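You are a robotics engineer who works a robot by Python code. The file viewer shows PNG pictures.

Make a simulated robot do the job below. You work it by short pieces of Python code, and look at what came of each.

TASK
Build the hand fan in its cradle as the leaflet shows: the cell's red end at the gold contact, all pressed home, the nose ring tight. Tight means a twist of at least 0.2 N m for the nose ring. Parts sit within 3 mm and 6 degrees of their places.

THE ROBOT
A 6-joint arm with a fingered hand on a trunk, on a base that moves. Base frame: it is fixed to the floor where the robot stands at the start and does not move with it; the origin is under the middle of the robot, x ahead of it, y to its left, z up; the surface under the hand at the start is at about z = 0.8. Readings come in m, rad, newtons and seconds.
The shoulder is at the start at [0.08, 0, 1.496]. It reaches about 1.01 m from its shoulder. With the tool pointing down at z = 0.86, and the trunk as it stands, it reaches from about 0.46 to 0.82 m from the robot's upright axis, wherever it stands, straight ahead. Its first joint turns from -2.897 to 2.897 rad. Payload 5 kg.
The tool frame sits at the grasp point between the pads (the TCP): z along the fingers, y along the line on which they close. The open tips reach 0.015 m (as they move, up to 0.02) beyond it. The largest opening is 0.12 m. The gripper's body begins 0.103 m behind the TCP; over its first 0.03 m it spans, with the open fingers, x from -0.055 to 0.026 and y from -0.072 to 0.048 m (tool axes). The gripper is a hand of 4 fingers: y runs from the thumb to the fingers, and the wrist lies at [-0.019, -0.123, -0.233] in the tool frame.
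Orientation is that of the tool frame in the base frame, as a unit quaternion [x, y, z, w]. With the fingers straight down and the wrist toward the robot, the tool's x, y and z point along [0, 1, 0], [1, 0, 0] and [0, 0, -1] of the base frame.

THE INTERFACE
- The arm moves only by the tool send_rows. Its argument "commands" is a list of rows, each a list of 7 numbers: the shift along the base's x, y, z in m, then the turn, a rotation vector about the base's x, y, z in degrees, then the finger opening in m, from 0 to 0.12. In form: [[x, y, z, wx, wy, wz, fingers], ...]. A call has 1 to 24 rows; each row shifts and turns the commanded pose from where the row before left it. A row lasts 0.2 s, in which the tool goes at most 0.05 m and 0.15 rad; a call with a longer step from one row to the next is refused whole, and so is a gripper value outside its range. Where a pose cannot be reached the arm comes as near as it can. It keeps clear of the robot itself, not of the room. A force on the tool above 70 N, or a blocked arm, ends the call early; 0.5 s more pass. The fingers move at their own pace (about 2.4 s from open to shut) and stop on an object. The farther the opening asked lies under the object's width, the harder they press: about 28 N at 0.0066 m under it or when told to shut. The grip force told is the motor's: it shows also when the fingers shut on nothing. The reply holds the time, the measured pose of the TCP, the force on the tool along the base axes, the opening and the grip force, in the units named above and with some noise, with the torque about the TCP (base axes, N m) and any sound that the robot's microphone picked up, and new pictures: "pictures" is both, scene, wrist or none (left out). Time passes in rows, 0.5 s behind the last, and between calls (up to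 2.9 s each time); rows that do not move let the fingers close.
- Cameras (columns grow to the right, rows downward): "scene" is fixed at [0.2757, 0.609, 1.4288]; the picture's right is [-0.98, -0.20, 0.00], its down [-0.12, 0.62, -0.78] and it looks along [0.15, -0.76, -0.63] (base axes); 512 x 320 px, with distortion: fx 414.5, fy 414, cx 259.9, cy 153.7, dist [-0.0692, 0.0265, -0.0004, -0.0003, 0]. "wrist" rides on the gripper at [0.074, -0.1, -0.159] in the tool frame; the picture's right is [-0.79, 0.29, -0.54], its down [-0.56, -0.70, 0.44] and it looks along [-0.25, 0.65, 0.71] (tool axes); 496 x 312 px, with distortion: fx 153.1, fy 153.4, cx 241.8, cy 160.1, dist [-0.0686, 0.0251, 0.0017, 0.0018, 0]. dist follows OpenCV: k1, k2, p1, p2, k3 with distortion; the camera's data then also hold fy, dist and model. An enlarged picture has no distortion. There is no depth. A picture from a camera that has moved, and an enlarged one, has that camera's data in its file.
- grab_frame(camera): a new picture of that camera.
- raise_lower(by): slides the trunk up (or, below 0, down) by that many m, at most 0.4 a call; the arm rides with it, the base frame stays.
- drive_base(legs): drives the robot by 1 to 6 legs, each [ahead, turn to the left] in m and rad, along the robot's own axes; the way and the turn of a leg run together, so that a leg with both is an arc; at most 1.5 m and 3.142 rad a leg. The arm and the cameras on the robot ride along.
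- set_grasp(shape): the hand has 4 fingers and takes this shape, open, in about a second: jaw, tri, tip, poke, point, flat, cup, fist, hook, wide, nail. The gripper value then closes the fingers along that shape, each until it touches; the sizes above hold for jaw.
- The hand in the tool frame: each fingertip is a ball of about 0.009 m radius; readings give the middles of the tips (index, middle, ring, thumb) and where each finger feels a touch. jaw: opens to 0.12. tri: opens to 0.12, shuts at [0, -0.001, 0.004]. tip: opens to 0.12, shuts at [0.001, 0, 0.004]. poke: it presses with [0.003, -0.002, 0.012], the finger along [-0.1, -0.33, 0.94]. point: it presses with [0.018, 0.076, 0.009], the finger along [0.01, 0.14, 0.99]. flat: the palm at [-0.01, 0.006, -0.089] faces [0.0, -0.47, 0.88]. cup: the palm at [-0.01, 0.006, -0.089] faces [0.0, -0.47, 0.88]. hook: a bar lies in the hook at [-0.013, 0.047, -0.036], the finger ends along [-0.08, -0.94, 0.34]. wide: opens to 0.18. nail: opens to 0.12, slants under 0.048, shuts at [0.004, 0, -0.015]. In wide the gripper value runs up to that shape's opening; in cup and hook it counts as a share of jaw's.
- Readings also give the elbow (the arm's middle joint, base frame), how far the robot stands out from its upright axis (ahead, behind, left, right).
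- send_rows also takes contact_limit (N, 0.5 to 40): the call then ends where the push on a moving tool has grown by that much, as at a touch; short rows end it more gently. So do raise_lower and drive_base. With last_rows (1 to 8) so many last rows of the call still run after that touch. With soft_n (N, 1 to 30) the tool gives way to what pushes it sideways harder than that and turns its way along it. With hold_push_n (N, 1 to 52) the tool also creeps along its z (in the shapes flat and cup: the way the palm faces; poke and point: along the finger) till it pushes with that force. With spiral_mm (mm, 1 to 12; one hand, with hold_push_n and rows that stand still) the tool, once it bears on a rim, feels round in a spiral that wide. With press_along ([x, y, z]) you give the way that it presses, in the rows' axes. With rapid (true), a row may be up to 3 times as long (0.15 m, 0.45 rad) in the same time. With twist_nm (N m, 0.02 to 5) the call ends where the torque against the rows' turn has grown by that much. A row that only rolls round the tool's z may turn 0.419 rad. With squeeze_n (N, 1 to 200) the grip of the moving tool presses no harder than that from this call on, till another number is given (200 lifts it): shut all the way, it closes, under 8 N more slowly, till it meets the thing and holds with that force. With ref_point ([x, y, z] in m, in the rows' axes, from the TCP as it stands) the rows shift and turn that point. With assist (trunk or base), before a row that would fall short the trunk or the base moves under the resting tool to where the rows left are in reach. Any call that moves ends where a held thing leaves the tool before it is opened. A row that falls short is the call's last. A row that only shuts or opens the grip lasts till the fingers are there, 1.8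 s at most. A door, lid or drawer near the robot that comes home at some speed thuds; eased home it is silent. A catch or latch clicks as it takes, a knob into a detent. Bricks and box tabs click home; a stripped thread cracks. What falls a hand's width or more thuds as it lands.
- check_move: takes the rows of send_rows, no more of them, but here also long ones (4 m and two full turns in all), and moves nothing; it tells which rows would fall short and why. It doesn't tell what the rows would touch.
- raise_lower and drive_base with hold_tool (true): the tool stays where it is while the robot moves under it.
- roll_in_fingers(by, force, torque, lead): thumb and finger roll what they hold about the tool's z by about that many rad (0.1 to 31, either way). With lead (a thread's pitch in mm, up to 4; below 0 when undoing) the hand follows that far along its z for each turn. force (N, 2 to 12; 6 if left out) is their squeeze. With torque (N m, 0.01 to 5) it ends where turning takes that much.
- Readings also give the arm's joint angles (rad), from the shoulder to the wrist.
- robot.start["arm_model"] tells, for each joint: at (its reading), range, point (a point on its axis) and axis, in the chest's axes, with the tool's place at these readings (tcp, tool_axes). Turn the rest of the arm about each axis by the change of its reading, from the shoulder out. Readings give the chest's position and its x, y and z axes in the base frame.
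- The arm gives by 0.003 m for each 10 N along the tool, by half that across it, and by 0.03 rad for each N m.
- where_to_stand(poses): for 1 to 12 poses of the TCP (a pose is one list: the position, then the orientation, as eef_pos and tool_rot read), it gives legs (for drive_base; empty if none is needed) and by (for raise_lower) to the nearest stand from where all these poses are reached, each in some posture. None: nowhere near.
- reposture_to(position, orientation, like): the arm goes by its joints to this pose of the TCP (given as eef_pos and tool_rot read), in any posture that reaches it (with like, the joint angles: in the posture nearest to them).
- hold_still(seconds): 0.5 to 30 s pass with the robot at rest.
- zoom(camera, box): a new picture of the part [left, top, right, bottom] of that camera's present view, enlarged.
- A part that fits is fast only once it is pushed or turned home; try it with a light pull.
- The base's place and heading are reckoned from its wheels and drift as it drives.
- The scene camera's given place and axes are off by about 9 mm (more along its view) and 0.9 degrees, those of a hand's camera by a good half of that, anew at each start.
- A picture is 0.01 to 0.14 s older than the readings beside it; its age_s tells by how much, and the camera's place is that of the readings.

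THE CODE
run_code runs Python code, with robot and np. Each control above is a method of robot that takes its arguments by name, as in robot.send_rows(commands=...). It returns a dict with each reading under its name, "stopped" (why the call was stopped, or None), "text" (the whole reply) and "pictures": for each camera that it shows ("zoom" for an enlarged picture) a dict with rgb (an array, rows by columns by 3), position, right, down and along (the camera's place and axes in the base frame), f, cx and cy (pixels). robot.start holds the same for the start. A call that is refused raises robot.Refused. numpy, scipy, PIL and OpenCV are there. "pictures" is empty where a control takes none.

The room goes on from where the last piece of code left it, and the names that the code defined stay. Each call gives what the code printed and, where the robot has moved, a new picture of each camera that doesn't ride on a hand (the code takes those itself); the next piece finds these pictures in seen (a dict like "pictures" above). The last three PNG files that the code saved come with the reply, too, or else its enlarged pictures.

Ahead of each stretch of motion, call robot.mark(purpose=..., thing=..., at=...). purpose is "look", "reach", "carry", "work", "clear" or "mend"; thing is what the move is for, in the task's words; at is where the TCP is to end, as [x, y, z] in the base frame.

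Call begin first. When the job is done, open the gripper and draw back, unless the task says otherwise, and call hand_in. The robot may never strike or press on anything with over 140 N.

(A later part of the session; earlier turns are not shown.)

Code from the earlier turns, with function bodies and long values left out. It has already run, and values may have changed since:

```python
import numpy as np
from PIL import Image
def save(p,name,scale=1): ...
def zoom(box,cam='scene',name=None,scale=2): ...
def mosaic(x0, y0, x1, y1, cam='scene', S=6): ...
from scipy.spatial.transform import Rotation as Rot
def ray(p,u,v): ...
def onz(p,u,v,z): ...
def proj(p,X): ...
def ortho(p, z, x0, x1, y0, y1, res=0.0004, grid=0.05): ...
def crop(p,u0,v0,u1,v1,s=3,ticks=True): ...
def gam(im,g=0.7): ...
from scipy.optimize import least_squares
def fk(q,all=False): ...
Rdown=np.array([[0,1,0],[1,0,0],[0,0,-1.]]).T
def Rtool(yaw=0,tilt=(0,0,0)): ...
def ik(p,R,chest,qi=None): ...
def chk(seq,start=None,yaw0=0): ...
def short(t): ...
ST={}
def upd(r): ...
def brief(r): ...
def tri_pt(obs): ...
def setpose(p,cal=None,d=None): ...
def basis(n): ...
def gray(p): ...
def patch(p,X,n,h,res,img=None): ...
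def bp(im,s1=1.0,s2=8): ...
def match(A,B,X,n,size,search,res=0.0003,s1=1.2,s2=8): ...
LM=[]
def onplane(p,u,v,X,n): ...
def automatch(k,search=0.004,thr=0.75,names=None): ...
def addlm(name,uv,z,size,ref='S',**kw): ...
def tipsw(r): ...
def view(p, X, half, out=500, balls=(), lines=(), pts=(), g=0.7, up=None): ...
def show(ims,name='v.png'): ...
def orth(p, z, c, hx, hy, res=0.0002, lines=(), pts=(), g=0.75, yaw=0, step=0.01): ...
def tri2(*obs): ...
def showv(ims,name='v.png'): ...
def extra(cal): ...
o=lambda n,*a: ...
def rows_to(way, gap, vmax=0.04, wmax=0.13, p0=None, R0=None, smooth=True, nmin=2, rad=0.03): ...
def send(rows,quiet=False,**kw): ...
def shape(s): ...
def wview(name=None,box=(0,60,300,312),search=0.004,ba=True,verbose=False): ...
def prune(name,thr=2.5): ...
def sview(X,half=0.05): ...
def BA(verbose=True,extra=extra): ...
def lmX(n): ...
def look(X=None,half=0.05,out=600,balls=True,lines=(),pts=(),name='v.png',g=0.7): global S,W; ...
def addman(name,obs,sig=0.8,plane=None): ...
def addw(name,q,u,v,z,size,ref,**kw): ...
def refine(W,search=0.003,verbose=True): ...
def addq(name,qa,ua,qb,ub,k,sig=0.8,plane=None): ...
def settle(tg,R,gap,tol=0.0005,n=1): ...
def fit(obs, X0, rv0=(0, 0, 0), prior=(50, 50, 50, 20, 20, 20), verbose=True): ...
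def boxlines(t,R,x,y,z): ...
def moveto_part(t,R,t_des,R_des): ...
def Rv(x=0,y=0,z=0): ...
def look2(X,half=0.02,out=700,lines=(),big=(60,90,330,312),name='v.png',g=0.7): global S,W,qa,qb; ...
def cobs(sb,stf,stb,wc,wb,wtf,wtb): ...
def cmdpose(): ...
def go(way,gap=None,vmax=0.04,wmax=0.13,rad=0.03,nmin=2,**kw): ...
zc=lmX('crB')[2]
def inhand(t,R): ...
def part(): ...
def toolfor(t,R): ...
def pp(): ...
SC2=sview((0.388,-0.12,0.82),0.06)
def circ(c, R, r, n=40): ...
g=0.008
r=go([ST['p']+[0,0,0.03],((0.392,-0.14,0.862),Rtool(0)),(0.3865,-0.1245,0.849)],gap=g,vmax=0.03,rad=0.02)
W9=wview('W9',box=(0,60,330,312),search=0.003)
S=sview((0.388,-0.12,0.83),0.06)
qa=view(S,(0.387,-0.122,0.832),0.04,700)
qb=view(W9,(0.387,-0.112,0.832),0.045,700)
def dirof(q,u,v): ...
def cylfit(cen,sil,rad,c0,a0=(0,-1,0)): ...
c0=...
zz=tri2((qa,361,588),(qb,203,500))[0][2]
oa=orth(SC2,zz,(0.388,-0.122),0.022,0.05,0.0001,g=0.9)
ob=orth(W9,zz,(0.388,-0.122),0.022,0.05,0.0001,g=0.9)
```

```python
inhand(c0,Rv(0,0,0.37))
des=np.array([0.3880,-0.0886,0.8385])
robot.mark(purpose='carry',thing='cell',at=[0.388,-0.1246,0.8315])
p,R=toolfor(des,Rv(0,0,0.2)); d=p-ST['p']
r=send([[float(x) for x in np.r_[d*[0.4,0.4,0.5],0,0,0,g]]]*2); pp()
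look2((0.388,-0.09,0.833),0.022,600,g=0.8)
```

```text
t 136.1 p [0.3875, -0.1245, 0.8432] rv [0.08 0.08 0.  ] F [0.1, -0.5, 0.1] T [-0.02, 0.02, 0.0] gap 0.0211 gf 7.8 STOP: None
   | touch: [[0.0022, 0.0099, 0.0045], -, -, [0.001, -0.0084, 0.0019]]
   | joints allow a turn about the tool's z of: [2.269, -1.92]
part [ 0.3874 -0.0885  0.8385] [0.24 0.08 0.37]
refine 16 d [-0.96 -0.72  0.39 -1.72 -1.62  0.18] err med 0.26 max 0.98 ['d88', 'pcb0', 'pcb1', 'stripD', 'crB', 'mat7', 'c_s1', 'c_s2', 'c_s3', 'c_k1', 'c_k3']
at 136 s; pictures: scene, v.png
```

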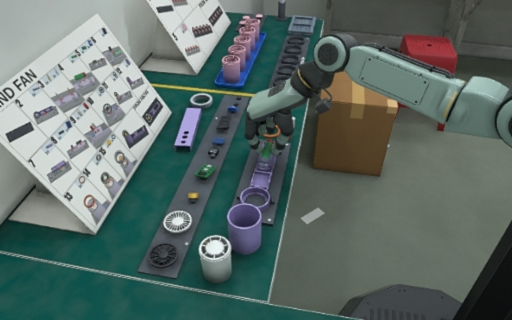

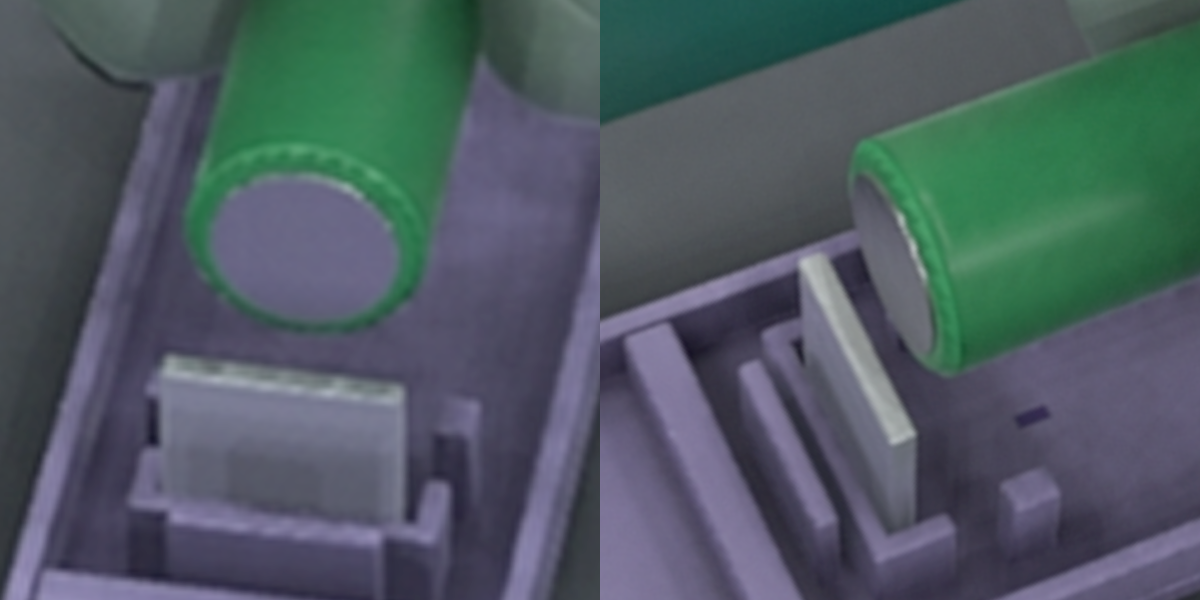

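```python
c0=tri2((qa,305,250),(qb,291,264)); sb=tri2((qa,404,384),(qb,315,433)); print(c0,sb)
ey=(sb[0][1]-0.0008)-c0[0][1]; ex=0.388-c0[0][0]; print(ex,ey)
if abs(ey)<0.001:
    r=send([[float(ex*0.6),float(ey*0.6),-0.001,0,0,0,g]]+[[0,0,-0.0013,0,0,0,g]]*11,contact_limit=3); pp()
    look2((0.388,-0.11,0.825),0.045,600,g=0.8)
```

```text
(array([ 0.3875, -0.0891,  0.8387]), np.float64(0.06)) (array([ 0.3798, -0.0875,  0.8282]), np.float64(0.0))
0.0005008838515307423 0.000753226203936308
t 138.7 p [0.3855, -0.1245, 0.8312] rv [0. 0. 0.] F [-0.1, 0.1, 0.8] T [-0.01, -0.01, 0.03] gap 0.0212 gf 7.7 STOP: None
   | touch: [[0.0029, 0.0118, 0.0065], -, -, [0.0009, -0.0088, 0.0026]]
   | joints allow a turn about the tool's z of: [2.443, -2.269]
part [ 0.3854 -0.0885  0.8265] [ 0.16 -0.    0.37]
refine 16 d [ 1.04  0.24 -0.9  -0.35 -0.94 -0.17] err med 0.27 max 0.96 ['d88', 'pcb0', 'pcb1', 'stripD', 'crB', 'mat7', 'c_s1', 'c_s2', 'c_s3', 'c_k1', 'c_k3']
at 139 s; pictures: scene, v.png
```

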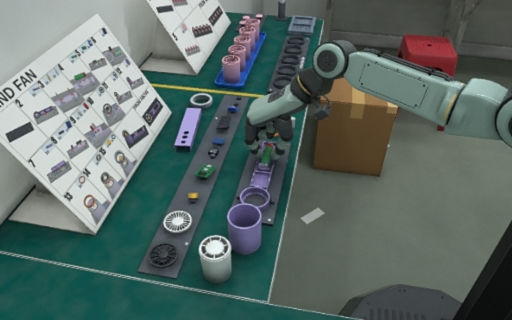

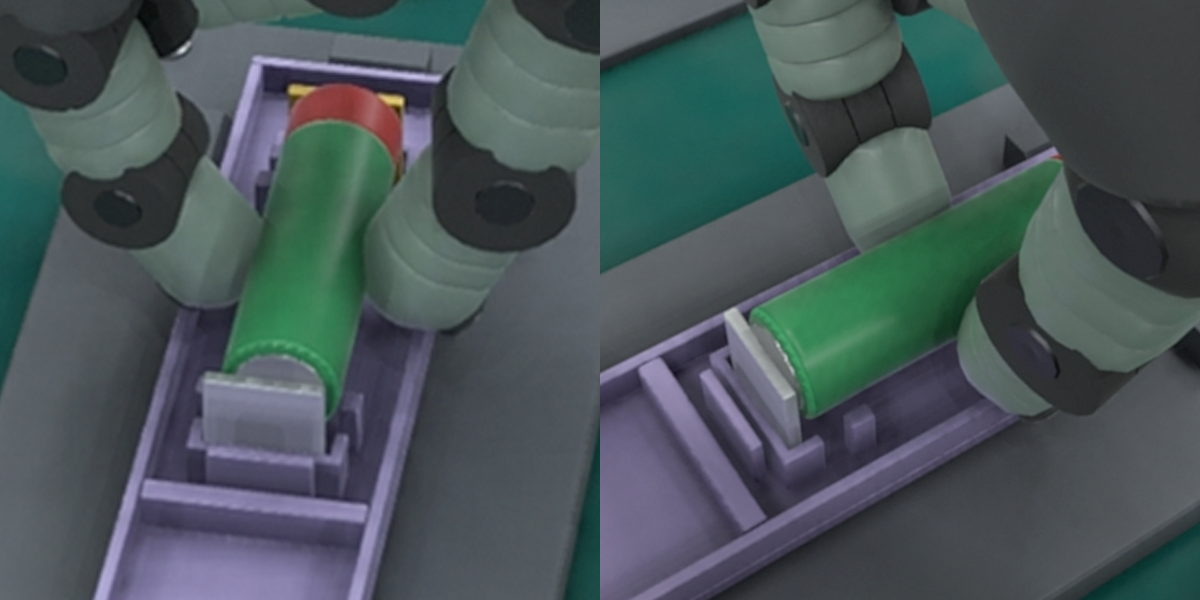

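```python
r=send([[0.001,0,0.0005,0,0,0,g],[0,0,0,0,0,0,0.028],[0,0,0,0,0,0,0.028],[0,0,0,0,0,0,0.028]]); ti=np.array(r['fingertips'][0])
tg=np.array([0.388-(ti[1]+0.002),-0.1215-0.0013-ti[0],0.848])
robot.mark(purpose='work',thing='cell',at=[float(tg[0]),float(tg[1]),0.842])
r=go([ST['p']+[0,0,0.02],(tg+[0,0,0.001],Rtool(0)),tg],gap=0.028,vmax=0.012,rad=0.006)
look2((0.388,-0.12,0.82),0.045,600,g=0.8)
```

```text
t 140.6 p [0.3856, -0.1244, 0.8308] rv [0.   0.   0.16] F [-4.4, 0.9, 1.6] T [-0.01, 0.05, -0.04] gap 0.0274 gf 0.1 STOP: None
   | mean force: [-2.7, -0.32, 1.67]
   | touch: [[0.0067, 0.0193, 0.0136], -, -, -]
   | joints allow a turn about the tool's z of: [2.443, -2.269]
t 141.7 p [0.3702, -0.1248, 0.8475] rv [ 0.   -0.16  0.  ] F [0.0, 0.0, -0.3] T [0.03, 0.02, -0.05] gap 0.0263 gf 0.2 STOP: None
   | joints allow a turn about the tool's z of: [2.269, -1.745]
refine 18 d [-0.3   0.39 -0.08 -0.24 -0.4  -0.14] err med 0.28 max 2.21 ['d88', 'pcb0', 'pcb1', 'stripD', 'crB', 'crC', 'mat7', 'c_s1', 'c_s2', 'c_s3', 'c_k1', 'c_k2', 'c_k3']
at 142 s; pictures: scene, v.png
```

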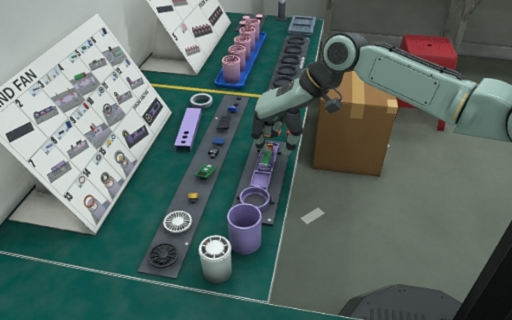

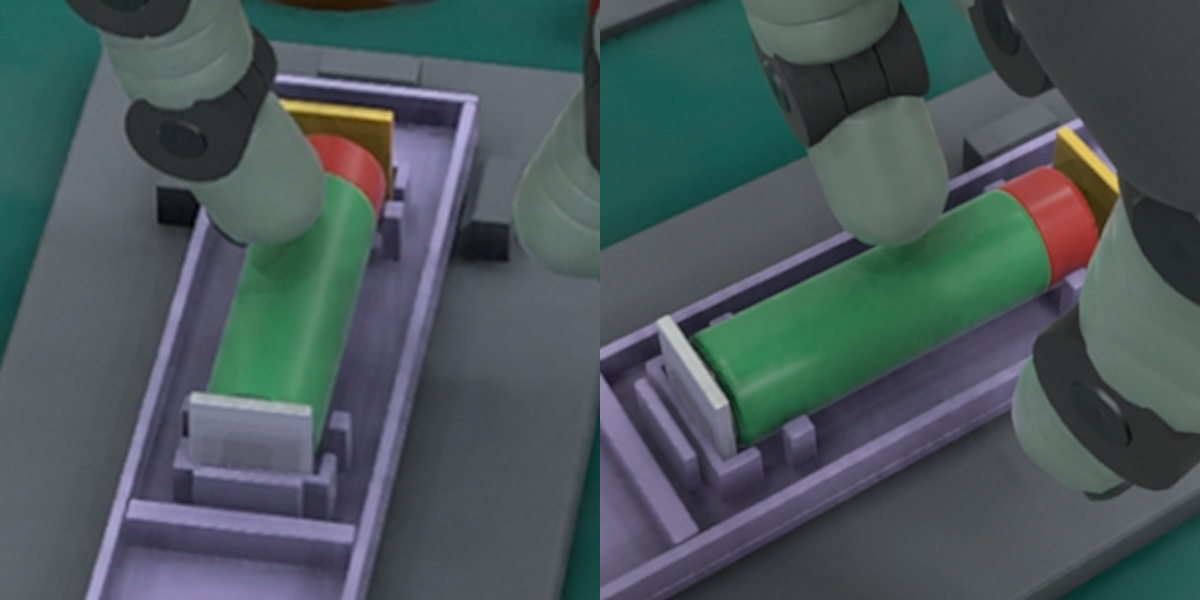

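```python
c0,ax=cylfit([],[(qa,211,385),(qa,243,268),(qa,322,435),(qa,374,225),(qb,100,330),(qb,400,186),(qb,150,442),(qb,448,289)],9,np.array([0.389,-0.089,0.818]))
cm=c0+ax*((-0.1215-c0[1])/ax[1]); print(cm)
ti=np.array(ST['r']['fingertips'][0]); dx=cm[0]-(ST['p'][0]+ti[1]+0.002)
r=send([[float(dx),0.001,-0.002,0,0,0,0.028]],quiet=True)
r=send([[0,0,-0.001,0,0,0,0.028]]*2+[[0,0,0,0,0,0,0.028]]*8,hold_push_n=15)
look2((0.388,-0.12,0.82),0.045,500,g=0.8)
```

```text
cyl [ 0.3888 -0.1053  0.8192] [ 0.0148 -0.9992 -0.0367] [-0.18 -0.22 -0.18 -0.13 -0.17 -0.08 -0.22 -0.11]
[ 0.3891 -0.1215  0.8186]
t 144.5 p [0.3645, -0.1235, 0.8434] rv [-0.08 -1.05  0.  ] F [-2.6, 0.5, 14.9] T [0.08, -0.36, 0.02] gap 0.0276 gf 0.1 STOP: None
   | mean force: [-0.59, 0.42, 15.3]
   | touch: [[0.0036, 0.0243, 0.0153], -, -, -]
   | joints allow a turn about the tool's z of: [2.269, -1.92]
refine 17 d [ 0.45 -0.1   0.32  0.3  -0.4  -0.57] err med 0.28 max 0.77 ['d88', 'pcb0', 'pcb1', 'stripD', 'crB', 'crC', 'mat7', 'c_s1', 'c_s2', 'c_k1', 'c_k2', 'c_k3']
at 145 s; pictures: scene, v.png
```

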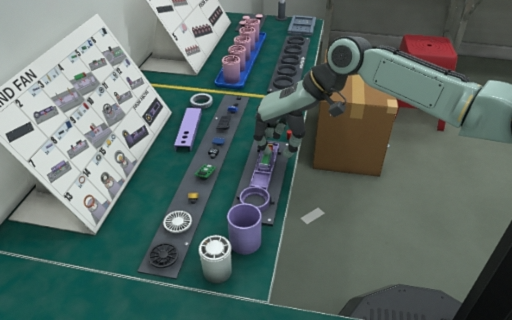

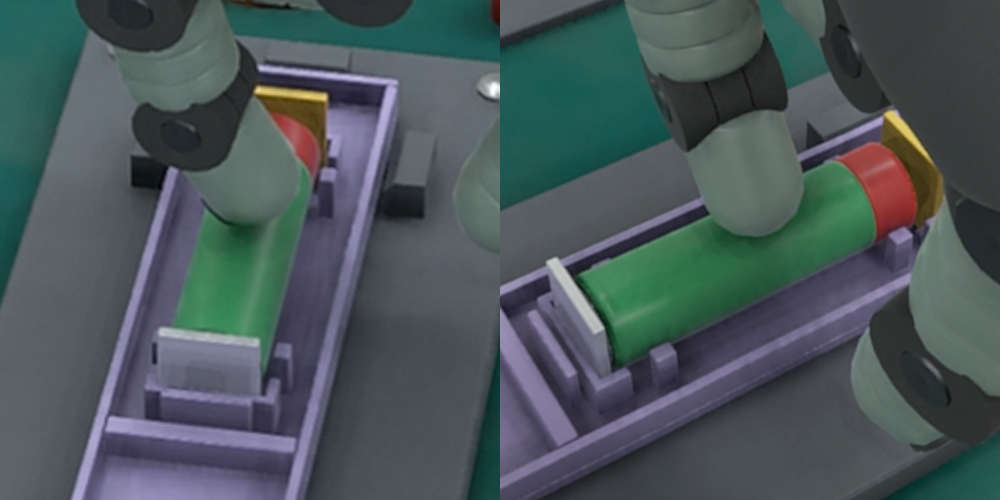

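```python
robot.mark(purpose='reach',thing='main board',at=[0.515,-0.062,0.86])
r=go([ST['p']+[0,0,0.028],((0.505,-0.066,0.868),Rtool(-5)),(0.513,-0.064,0.860)],gap=0.046,rad=0.02)
W10=wview('W10',box=(0,60,330,312),search=0.003)
S=sview((0.515,-0.06,0.812),0.05)
oa=orth(S,0.813,(0.516,-0.06),0.03,0.035,0.0001); ob=orth(W10,0.813,(0.516,-0.06),0.03,0.035,0.0001); show([oa,ob])
SC3=sview((0.388,-0.10,0.82),0.085); q=view(SC3,(0.388,-0.12,0.815),0.035,500); show([q,view(S,(0.516,-0.06,0.81),0.035,500)],'o.png')
```

```text
t 146.6 p [0.5136, -0.0633, 0.8589] rv [ 0.32  0.16 -5.11] F [0.4, 0.9, 0.2] T [0.01, 0.01, -0.02] gap 0.0458 gf 0.0 STOP: None
   | joints allow a turn about the tool's z of: [2.443, -2.094]
W10 matches 32 d [-0.8   0.38  0.51 -1.42 -0.95  0.72] he [ 5.91 -0.5   5.72  8.96  3.91 -0.68  1.81]
at 147 s; pictures: scene, v.png, o.png
```

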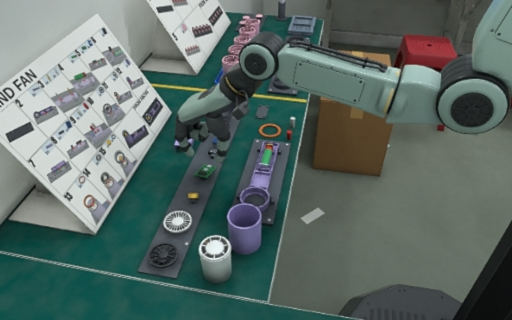

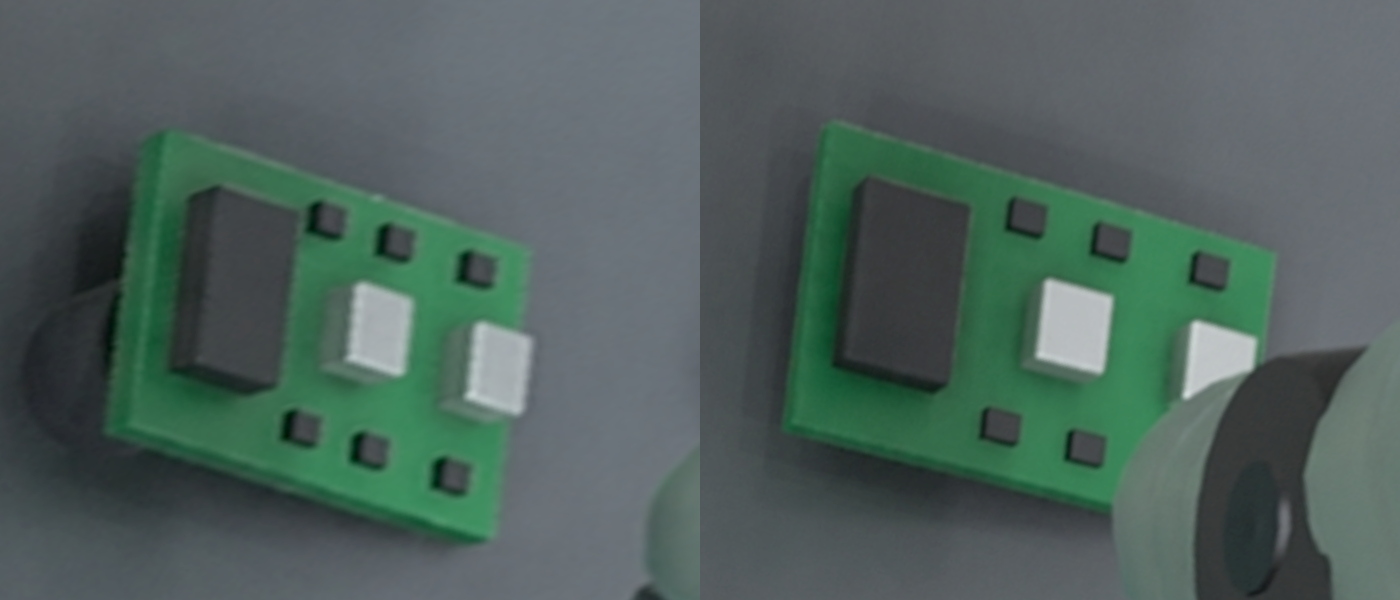

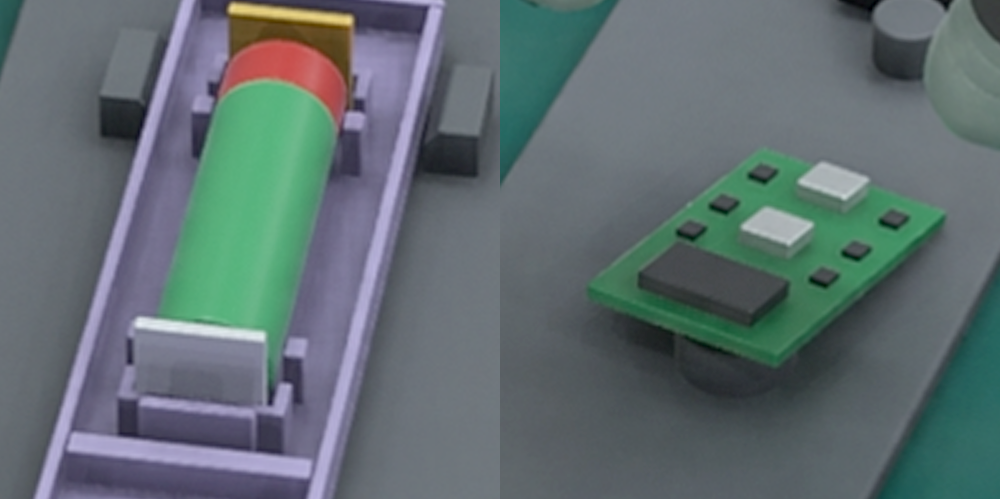

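```python
Pb={n:tri2((oa,*a),(ob,*b)) for n,a,b in [('A',(171,131),(136,121)),('B',(533,249),(576,254)),('C',(127,428),(90,422)),('c1',(331,217),(328,215)),('c2',(480,268),(512,269)),('c3',(304,426),(302,425)),('c4',(372,449),(387,447)),('sw1',(383,331),(373,326)),('sockA',(220,187),(168,177)),('sockB',(300,211),(270,205)),('sockC',(196,360),(149,352)),('sockD',(277,384),(247,378))]}
for k,v in Pb.items(): print(k,v)
A_,B_,C_=Pb['A'][0],Pb['B'][0],Pb['C'][0]
ey=A_-B_; ex=A_-C_; print(np.linalg.norm(ey),np.linalg.norm(ex),ex@ey/np.linalg.norm(ex)/np.linalg.norm(ey))
ey/=np.linalg.norm(ey); ex-=ey*(ex@ey); ex/=np.linalg.norm(ex); RB=np.array([ex,ey,np.cross(ex,ey)]).T; tB=(B_+C_)/2
print(tB,np.degrees(Rot.from_matrix(RB).as_rotvec()))
for k,v in Pb.items(): print(k,RB.T@(v[0]-tB)*1000)
print(lmX('stripA'),lmX('mC'))
Image.fromarray(np.zeros((8,8,3),np.uint8)).save('n.png')
```

```text
A (array([ 0.5308, -0.0369,  0.8181]), np.float64(0.16))
B (array([ 0.5244, -0.0867,  0.8054]), np.float64(0.05))
C (array([ 0.5014, -0.0324,  0.8182]), np.float64(0.22))
c1 (array([ 0.5241, -0.0575,  0.8136]), np.float64(0.07))
c2 (array([ 0.5216, -0.0788,  0.8077]), np.float64(0.14))
c3 (array([ 0.5033, -0.0551,  0.8133]), np.float64(0.04))
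c4 (array([ 0.5021, -0.0647,  0.8107]), np.float64(0.11))
sw1 (array([ 0.5124, -0.0615,  0.8148]), np.float64(0.18))
sockA (array([ 0.5242, -0.0393,  0.8204]), np.float64(0.09))
sockB (array([ 0.523 , -0.0502,  0.8176]), np.float64(0.07))
sockC (array([ 0.5075, -0.0377,  0.8198]), np.float64(0.22))
sockD (array([ 0.506 , -0.0479,  0.8176]), np.float64(0.19))
0.05172747997540611 0.029776393957289652 -0.02288360215397391
[ 0.5129 -0.0595  0.8118] [14.1833 -1.0179 -7.368 ]
A [14.8843 25.523  -0.    ]
B [ 14.8843 -26.2044   0.    ]
C [-14.8843  26.2044  -0.    ]
c1 [10.9058  3.7621  0.8427]
c2 [ 11.0869 -18.4318   0.4502]
c3 [-10.0628   3.5064   0.7197]
c4 [-10.0152  -6.5512   0.5549]
sw1 [-0.2653 -1.1635  3.3997]
sockA [ 8.6065 22.9981  3.066 ]
sockB [ 8.8661 11.6387  2.9724]
sockC [-8.1497 22.3227  2.5835]
sockD [-8.3433 11.7173  3.0316]
[0.5563 0.2082 0.8014] [ 0.5584 -0.3914  0.8014]
at 147 s; pictures: n.png
```

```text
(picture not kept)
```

```python
for l in LM:
    if l['name'] in('pcb0','pcb1'): l['gone']=True
Gp=tB+RB@np.array([0,0.0155,-0.0013]); print(Gp)
Rg=Rtool(-7.4); tg=Gp-Rg@np.array([0.002,0.0005,0.0042]); print(tg)
robot.mark(purpose='reach',thing='main board',at=[float(x) for x in tg])
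r=go([(tg+[0,0,0.02],Rg),tg+[0,0,0.0008]],gap=0.044,vmax=0.014,rad=0.008)
e=tg-ST['p']; print(e)
qs=look(Gp,0.035,500)
```

```text
[ 0.5149 -0.0443  0.8143]
[ 0.5141 -0.0463  0.8185]
t 148.1 p [0.5126, -0.0464, 0.82] rv [-0.08  0.08 -7.54] F [0.3, -0.5, -0.4] T [0.02, 0.01, -0.04] gap 0.0449 gf 0.1 STOP: None
   | joints allow a turn about the tool's z of: [2.094, -1.92]
[ 0.0015  0.0001 -0.0015]
at 148 s; pictures: scene, v.png
```

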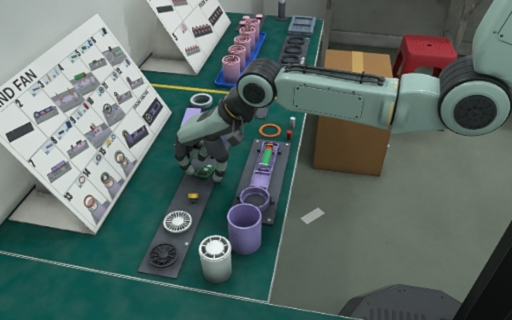

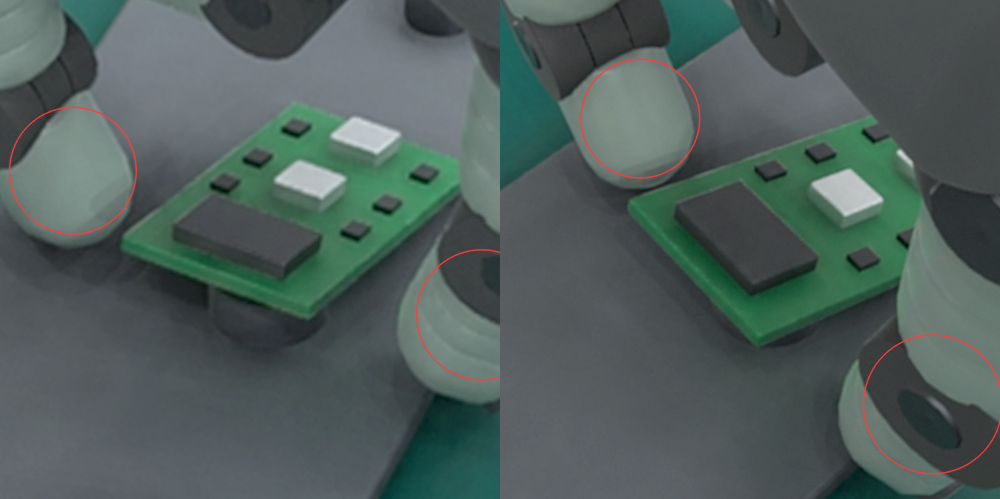

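```python
g=0.02
r=send([[0.0012,0,-0.0013,0,0,0,0.038],[0,0,0,0,0,0,0.033],[0,0,0,0,0,0,g],[0,0,0,0,0,0,g],[0,0,0,0,0,0,g]],squeeze_n=6)
print(r['fingertips'])
robot.mark(purpose='carry',thing='main board',at=[0.387,-0.04,0.845])
r=send([[0,0,0.003,0,0,0,g],[0,0,0.005,0,0,0,g],[0,0,0.007,0,0,0,g]])
qs=look(ST['p']-[0,0.01,0.005],0.04,500,balls=False)
```

```text
t 149.8 p [0.5145, -0.0469, 0.8191] rv [-0.08 -0.08 -7.7 ] F [0.5, 0.2, 2.5] T [-0.02, -0.05, 0.0] gap 0.0281 gf 5.4 STOP: None
   | mean force: [-0.13, -0.39, 2.54]
   | touch: [[0.0024, 0.0185, 0.0092], -, -, [0.0012, -0.0148, 0.0039]]
   | joints allow a turn about the tool's z of: [2.094, -1.92]
[[0.0011, 0.0216, 0.0052], [-0.011, -0.0031, -0.0703], [-0.0329, -0.0062, -0.0764], [-0.0006, -0.0222, 0.0021]]
t 150.9 p [0.5151, -0.0476, 0.8325] rv [-0.16  0.   -7.7 ] F [-0.4, 0.5, 0.3] T [-0.03, -0.02, 0.01] gap 0.0279 gf 6.3 STOP: None
   | touch: [[0.0006, 0.0149, 0.0049], -, -, [0.0001, -0.0149, 0.0041]]
   | joints allow a turn about the tool's z of: [2.269, -1.92]
at 151 s; pictures: scene, v.png
```

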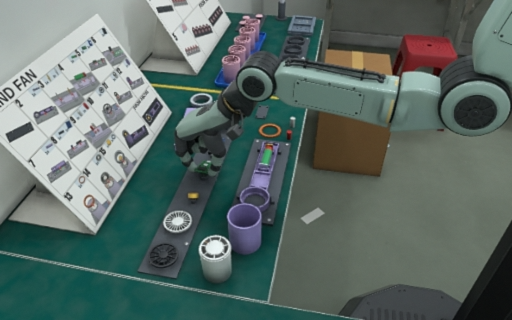

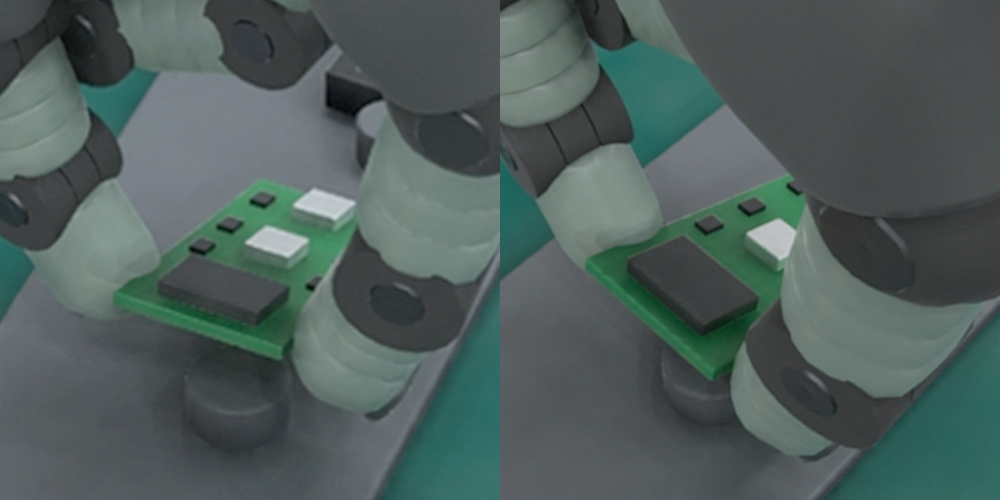

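```python
r=go([ST['p']+[0,0,0.022],((0.395,-0.041,0.858),Rtool(0)),(0.3885,-0.041,0.842)],gap=g,vmax=0.03,rad=0.015)
W11=wview('W11',box=(0,60,330,312),search=0.003)
S=sview((0.388,-0.055,0.825),0.05)
qa=view(S,(0.388,-0.055,0.828),0.035,700); qb=view(W11,(0.388,-0.045,0.828),0.04,700); show([qa,qb])
oc=orth(W11,zc+0.013,(0.388,-0.054),0.025,0.045,0.0001); setpose(SC3); od=orth(SC3,zc+0.013,(0.388,-0.054),0.025,0.045,0.0001); show([od,oc],'o.png')
```

```text
t 152.9 p [0.3871, -0.041, 0.8419] rv [-0.16 -0.32 -0.08] F [0.4, -1.3, -0.6] T [-0.03, -0.03, -0.02] gap 0.0279 gf 6.1 STOP: None
   | touch: [[0.0012, 0.0155, 0.0057], -, -, [-0.0004, -0.0147, 0.003]]
   | joints allow a turn about the tool's z of: [2.094, -2.094]
W11 matches 38 d [ 0.21  0.23  0.03  0.98  0.4  -0.84] he [ 5.96 -0.49  5.72  9.12  4.03 -0.72  1.87]
at 153 s; pictures: scene, v.png, o.png
```

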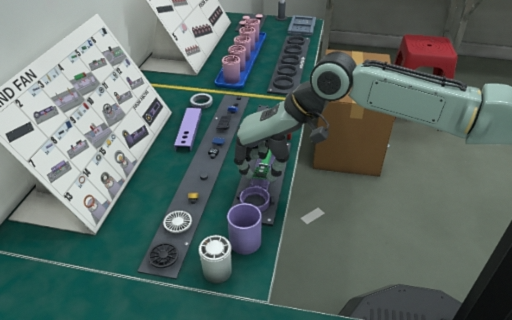

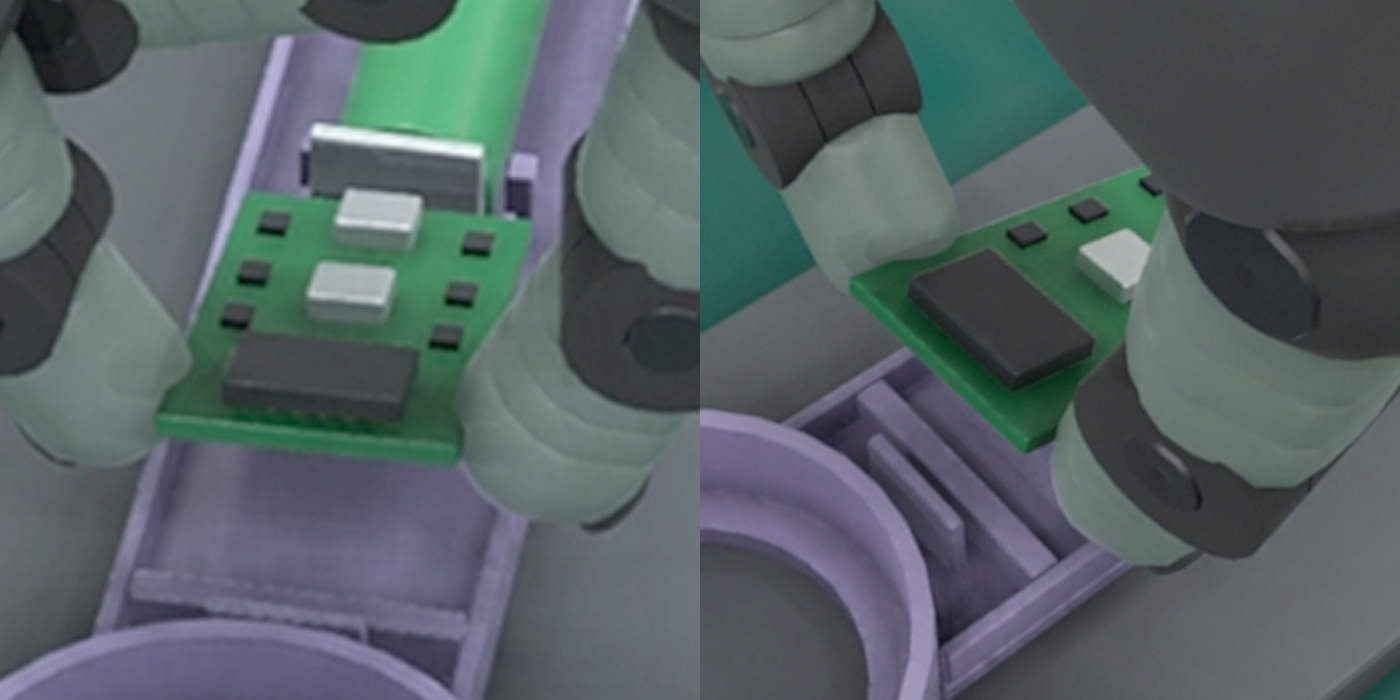

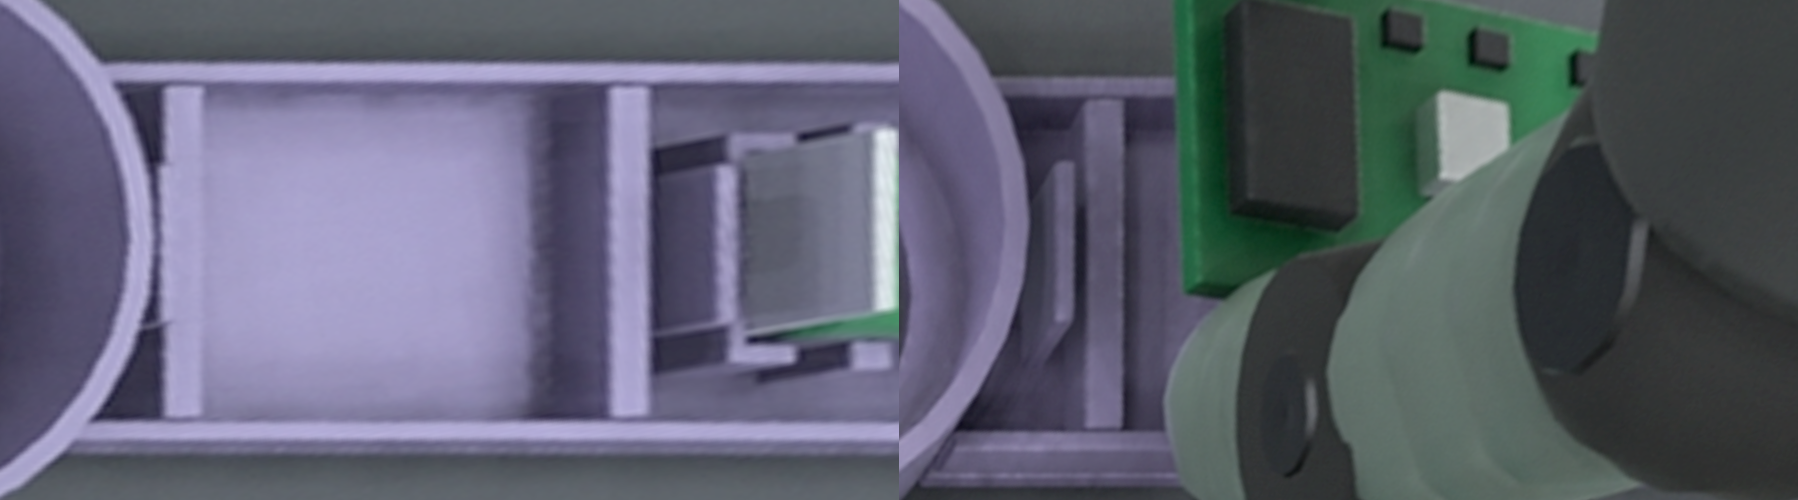

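```python
obs=[(qa,157,414,(15,26,0)),(qa,457,443,(-15,26,0)),(qa,250,192,(15,-26,0)),(qa,532,219,(-15,-26,0)),(qb,151,279,(15,26,0)),(qb,326,439,(-15,26,0)),(qb,444,167,(15,26,0),(15,-26,0)),(qb,300,220,(15,26,0),(15,-26,0))]
tB,RB=fit(obs,(0.388,-0.054,0.835),(14,0,0)); inhand(tB,RB)
# low end's top edge 0.7 mm from the far stop
th=np.degrees(Rot.from_matrix(RB).as_rotvec())[0]; Rd=Rv(th,0,0)
low=Rd@np.array([0,-0.026,0]); des=np.array([0.3888,-0.0799,0.8148+0.0024+0.005])-low
p,R=toolfor(des,Rd); print(des,p,np.degrees(Rot.from_matrix(R@Rdown.T).as_rotvec()))
robot.mark(purpose='carry',thing='main board',at=[float(p[0]),float(p[1]),float(p[2]-0.006)])
r=go([(p,R)],gap=g,nmin=3); pp()
look2((0.388,-0.05,0.825),0.035,600,g=0.8)
```

```text
fit [ 0.3878 -0.0538  0.8338] rv [15.95  1.82  1.23] sd [0.09 0.16 0.17 0.17 0.26 0.14] res mm [-0.32  0.24  0.21  0.11 -0.29  0.14  0.53 -0.05 -0.12 -0.36  0.31  0.02 -0.12 -0.03]
[ 0.3888 -0.0549  0.8293] [ 0.3882 -0.0421  0.8375] [-0.1669 -1.9502 -1.5521]
t 153.9 p [0.3891, -0.0406, 0.8388] rv [ 0.24 -1.54 -1.3 ] F [0.1, -1.0, 0.2] T [-0.02, 0.01, 0.01] gap 0.0279 gf 5.8 STOP: None
   | touch: [[0.0011, 0.0156, 0.0052], -, -, [-0.0001, -0.0152, 0.0027]]
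   | joints allow a turn about the tool's z of: [2.094, -2.269]
part [ 0.3897 -0.0534  0.8306] [16.36  0.44  0.2 ]
refine 17 d [-0.53 -0.67 -0.98 -0.19 -1.14 -0.56] err med 0.39 max 1.60 ['crB', 'crC', 'mat19', 'mat20', 'c_s1', 'c_s2', 'c_s3', 'c_k1', 'c_k2', 'c_k3']
at 154 s; pictures: scene, v.png
```

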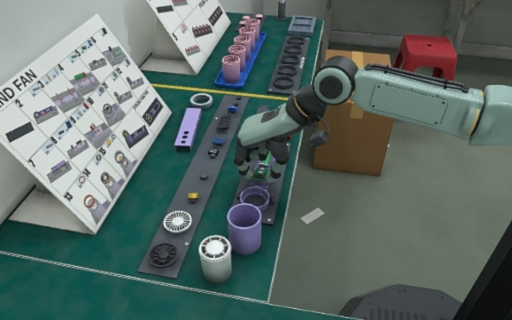

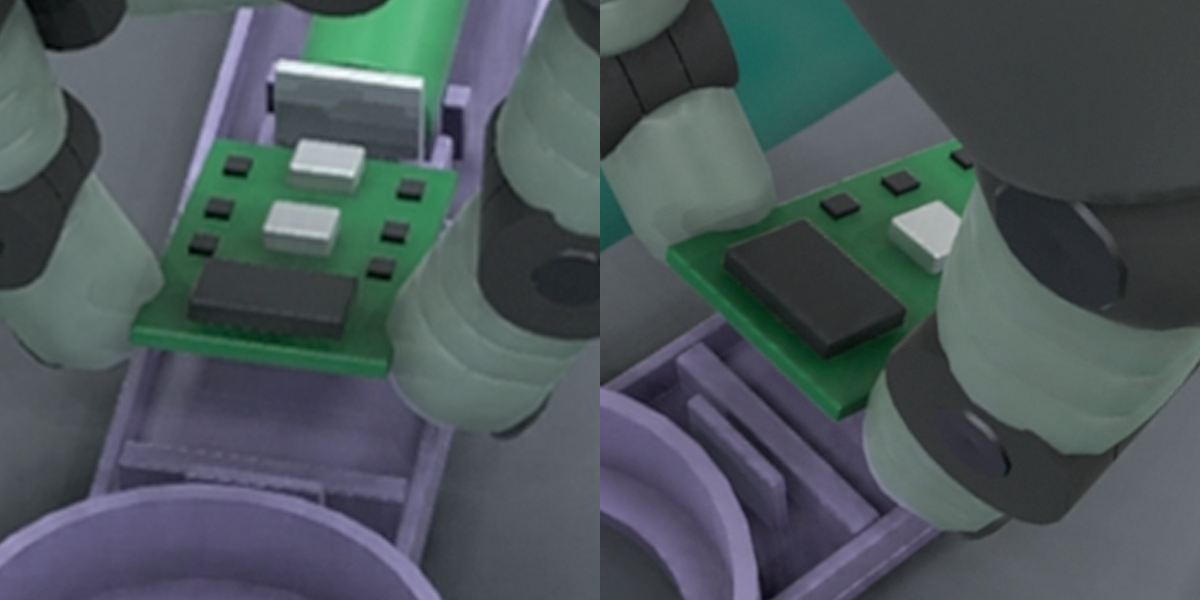

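```python
obs=[(qa,133,323,(15,26,0)),(qa,386,358,(-15,26,0)),(qa,215,140,(15,-26,0)),(qa,457,171,(-15,-26,0)),(qb,68,249,(15,26,0)),(qb,236,407,(-15,26,0)),(qb,360,141,(15,26,0),(15,-26,0))]
tB,RB=fit(obs,(0.388,-0.054,0.83),(16,0,0)); inhand(tB,RB)
e=np.array([0.3888,-0.0541])-tB[:2]; print(e)
r=send([[float(e[0]*0.7),float(e[1]*0.7),-0.001,0,0,0,g]]+[[0,0,-0.0012,0,0,0,g]]*8,contact_limit=2.5); pp()
look2((0.388,-0.05,0.82),0.035,600,g=0.8)
```

```text
fit [ 0.3889 -0.0542  0.8295] rv [16.73  0.16  0.28] sd [0.09 0.17 0.18 0.17 0.27 0.14] res mm [-0.45  0.39  0.28  0.13 -0.06  0.16  0.47  0.05 -0.24 -0.52  0.52 -0.02 -0.27]
[-0.0001  0.0001]
t 155.9 p [0.3885, -0.0404, 0.8297] rv [ 0.16 -1.62 -1.3 ] F [-1.0, 0.3, 1.0] T [0.02, 0.0, 0.03] gap 0.0279 gf 5.7 STOP: None
   | touch: [[0.0006, 0.0151, 0.0046], -, -, [0.001, -0.016, 0.0052]]
   | joints allow a turn about the tool's z of: [2.269, -2.269]
part [ 0.3883 -0.054   0.8204] [16.64  0.08  0.29]
refine 15 d [ 0.14 -0.88 -1.36  0.89 -0.46 -1.09] err med 0.47 max 1.53 ['crA', 'crB', 'crC', 'mat19', 'c_s1', 'c_s2', 'c_s3', 'c_k1', 'c_k2', 'c_k3']
at 156 s; pictures: scene, v.png
```

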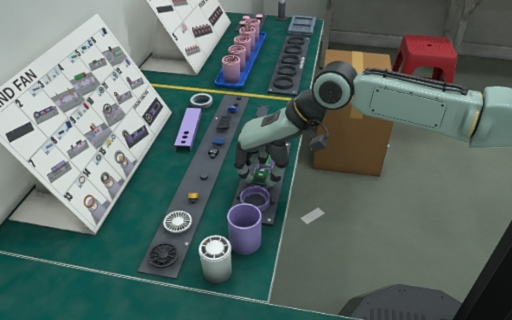

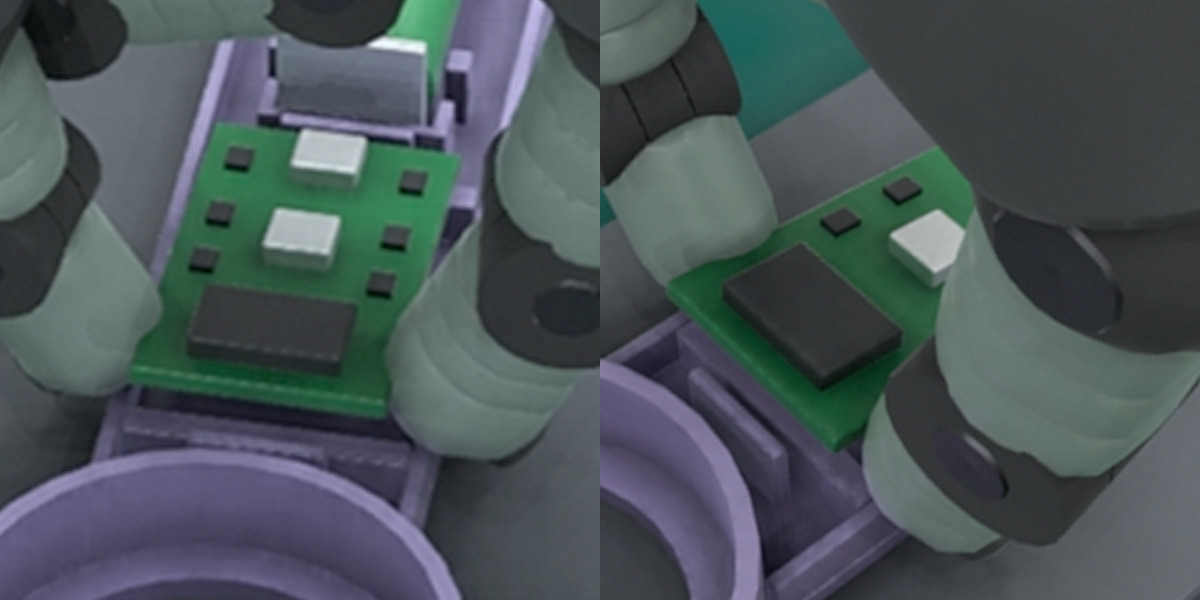

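```python
r=send([[0,0,0.0005,0,0,0,0.040],[0,0,0,0,0,0,0.040],[0,0,0,0,0,0,0.040]]); ti=np.array(r['fingertips'][0])
tg=np.array([0.3888-(ti[1]+0.0025),-0.0545-0.001-ti[0],0.843])
robot.mark(purpose='work',thing='main board',at=[float(tg[0]),float(tg[1]),0.837])
r=go([ST['p']+[0,0,0.016],(tg+[0,0,0.001],Rtool(0)),tg],gap=0.040,vmax=0.012,rad=0.006)
look2((0.388,-0.053,0.817),0.035,600,g=0.8)
```

```text
t 157.7 p [0.3884, -0.0405, 0.8293] rv [ 0.16 -1.62 -1.3 ] F [0.8, 0.6, 0.0] T [-0.01, -0.02, -0.04] gap 0.0417 gf 0.0 STOP: None
   | mean force: [0.08, -0.06, -0.01]
   | joints allow a turn about the tool's z of: [2.269, -2.269]
t 159.4 p [0.3562, -0.056, 0.8409] rv [-0.08 -0.08  0.16] F [-0.5, -0.3, -0.4] T [0.03, -0.01, -0.02] gap 0.0414 gf 0.1 STOP: None
   | joints allow a turn about the tool's z of: [0.0, -1.92]
refine 15 d [ 1.13 -0.02  1.28 -0.12 -0.31 -0.25] err med 0.33 max 1.90 ['crB', 'crC', 'mat20', 'c_s1', 'c_s2', 'c_s3', 'c_k1', 'c_k2', 'c_k3']
at 159 s; pictures: scene, v.png
```

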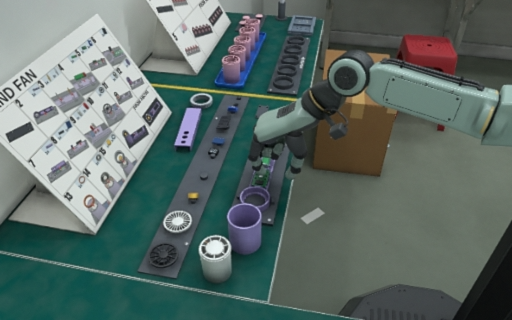

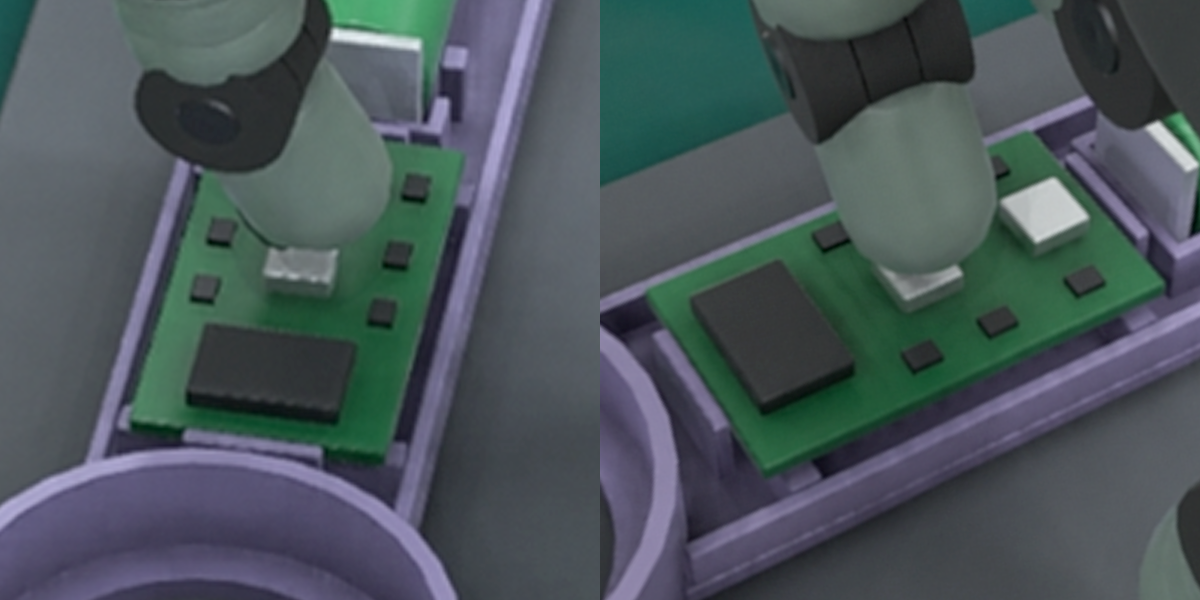

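```python
obs=[(qa,133,415,(15,26,0)),(qa,387,452,(-15,26,0)),(qa,465,153,(-15,-26,0)),(qb,47,290,(15,26,0)),(qb,163,467,(-15,26,0)),(qb,432,132,(15,-26,0)),(qb,565,283,(-15,-26,0))]
tB,RB=fit(obs,(0.388,-0.054,0.817),(0,0,0))
print('rib1 near top corner',tri2((qa,404,448),(qb,221,476)),'stop1 near top',tri2((qa,322,455),(qb,122,428)))
Image.fromarray(np.zeros((8,8,3),np.uint8)).save('n.png')
```

```text
fit [ 0.3878 -0.0538  0.8191] rv [-0.04  1.13 -0.49] sd [0.09 0.11 0.15 0.21 0.33 0.15] res mm [-0.43  0.36 -0.02 -0.19  0.53 -0.13  0.15 -0.23  0.36  0.06 -0.58 -0.13  0.11  0.27]
rib1 near top corner (array([ 0.3722, -0.0337,  0.8143]), np.float64(0.13)) stop1 near top (array([ 0.3803, -0.026 ,  0.819 ]), np.float64(0.1))
at 159 s; pictures: n.png
```

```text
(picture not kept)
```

```python
robot.mark(purpose='work',thing='main board',at=[0.357,-0.041,0.837])
r=send([[0,0.007,0.001,0,0,0,0.040],[0,0.008,-0.001,0,0,0,0.040]])
r=send([[0,0,0,0,0,0,0.040]]*10,hold_push_n=15)
look2((0.388,-0.053,0.817),0.035,600,g=0.8)
```

```text
t 159.7 p [0.3562, -0.056, 0.841] rv [-0.08 -0.08  0.16] F [-0.5, -0.8, 0.8] T [-0.02, -0.02, 0.0] gap 0.0414 gf 0.1 STOP: None
   | out of reach, approached as far as the arm can: row 1 (row 1: the arm would meet the robot's body; short by 0.007 m and 0.0 rad)
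   | joints allow a turn about the tool's z of: [0.0, -1.92]
t 162.2 p [0.3577, -0.057, 0.8365] rv [-0.08 -1.38  0.16] F [-2.1, 0.7, 15.9] T [0.04, -0.42, 0.06] gap 0.0426 gf 0.1 STOP: None
   | mean force: [-0.84, 0.6, 12.74]
   | touch: [[0.0028, 0.0312, 0.0148], -, -, -]
   | joints allow a turn about the tool's z of: [0.0, -2.094]
   | heard: snap
refine 13 d [ 0.76  0.61  0.15 -0.21  1.56 -0.14] err med 0.35 max 1.88 ['crB', 'crC', 'mat20', 'c_s1', 'c_s2', 'c_s3', 'c_k1', 'c_k2', 'c_k3']
at 162 s; pictures: scene, v.png
```

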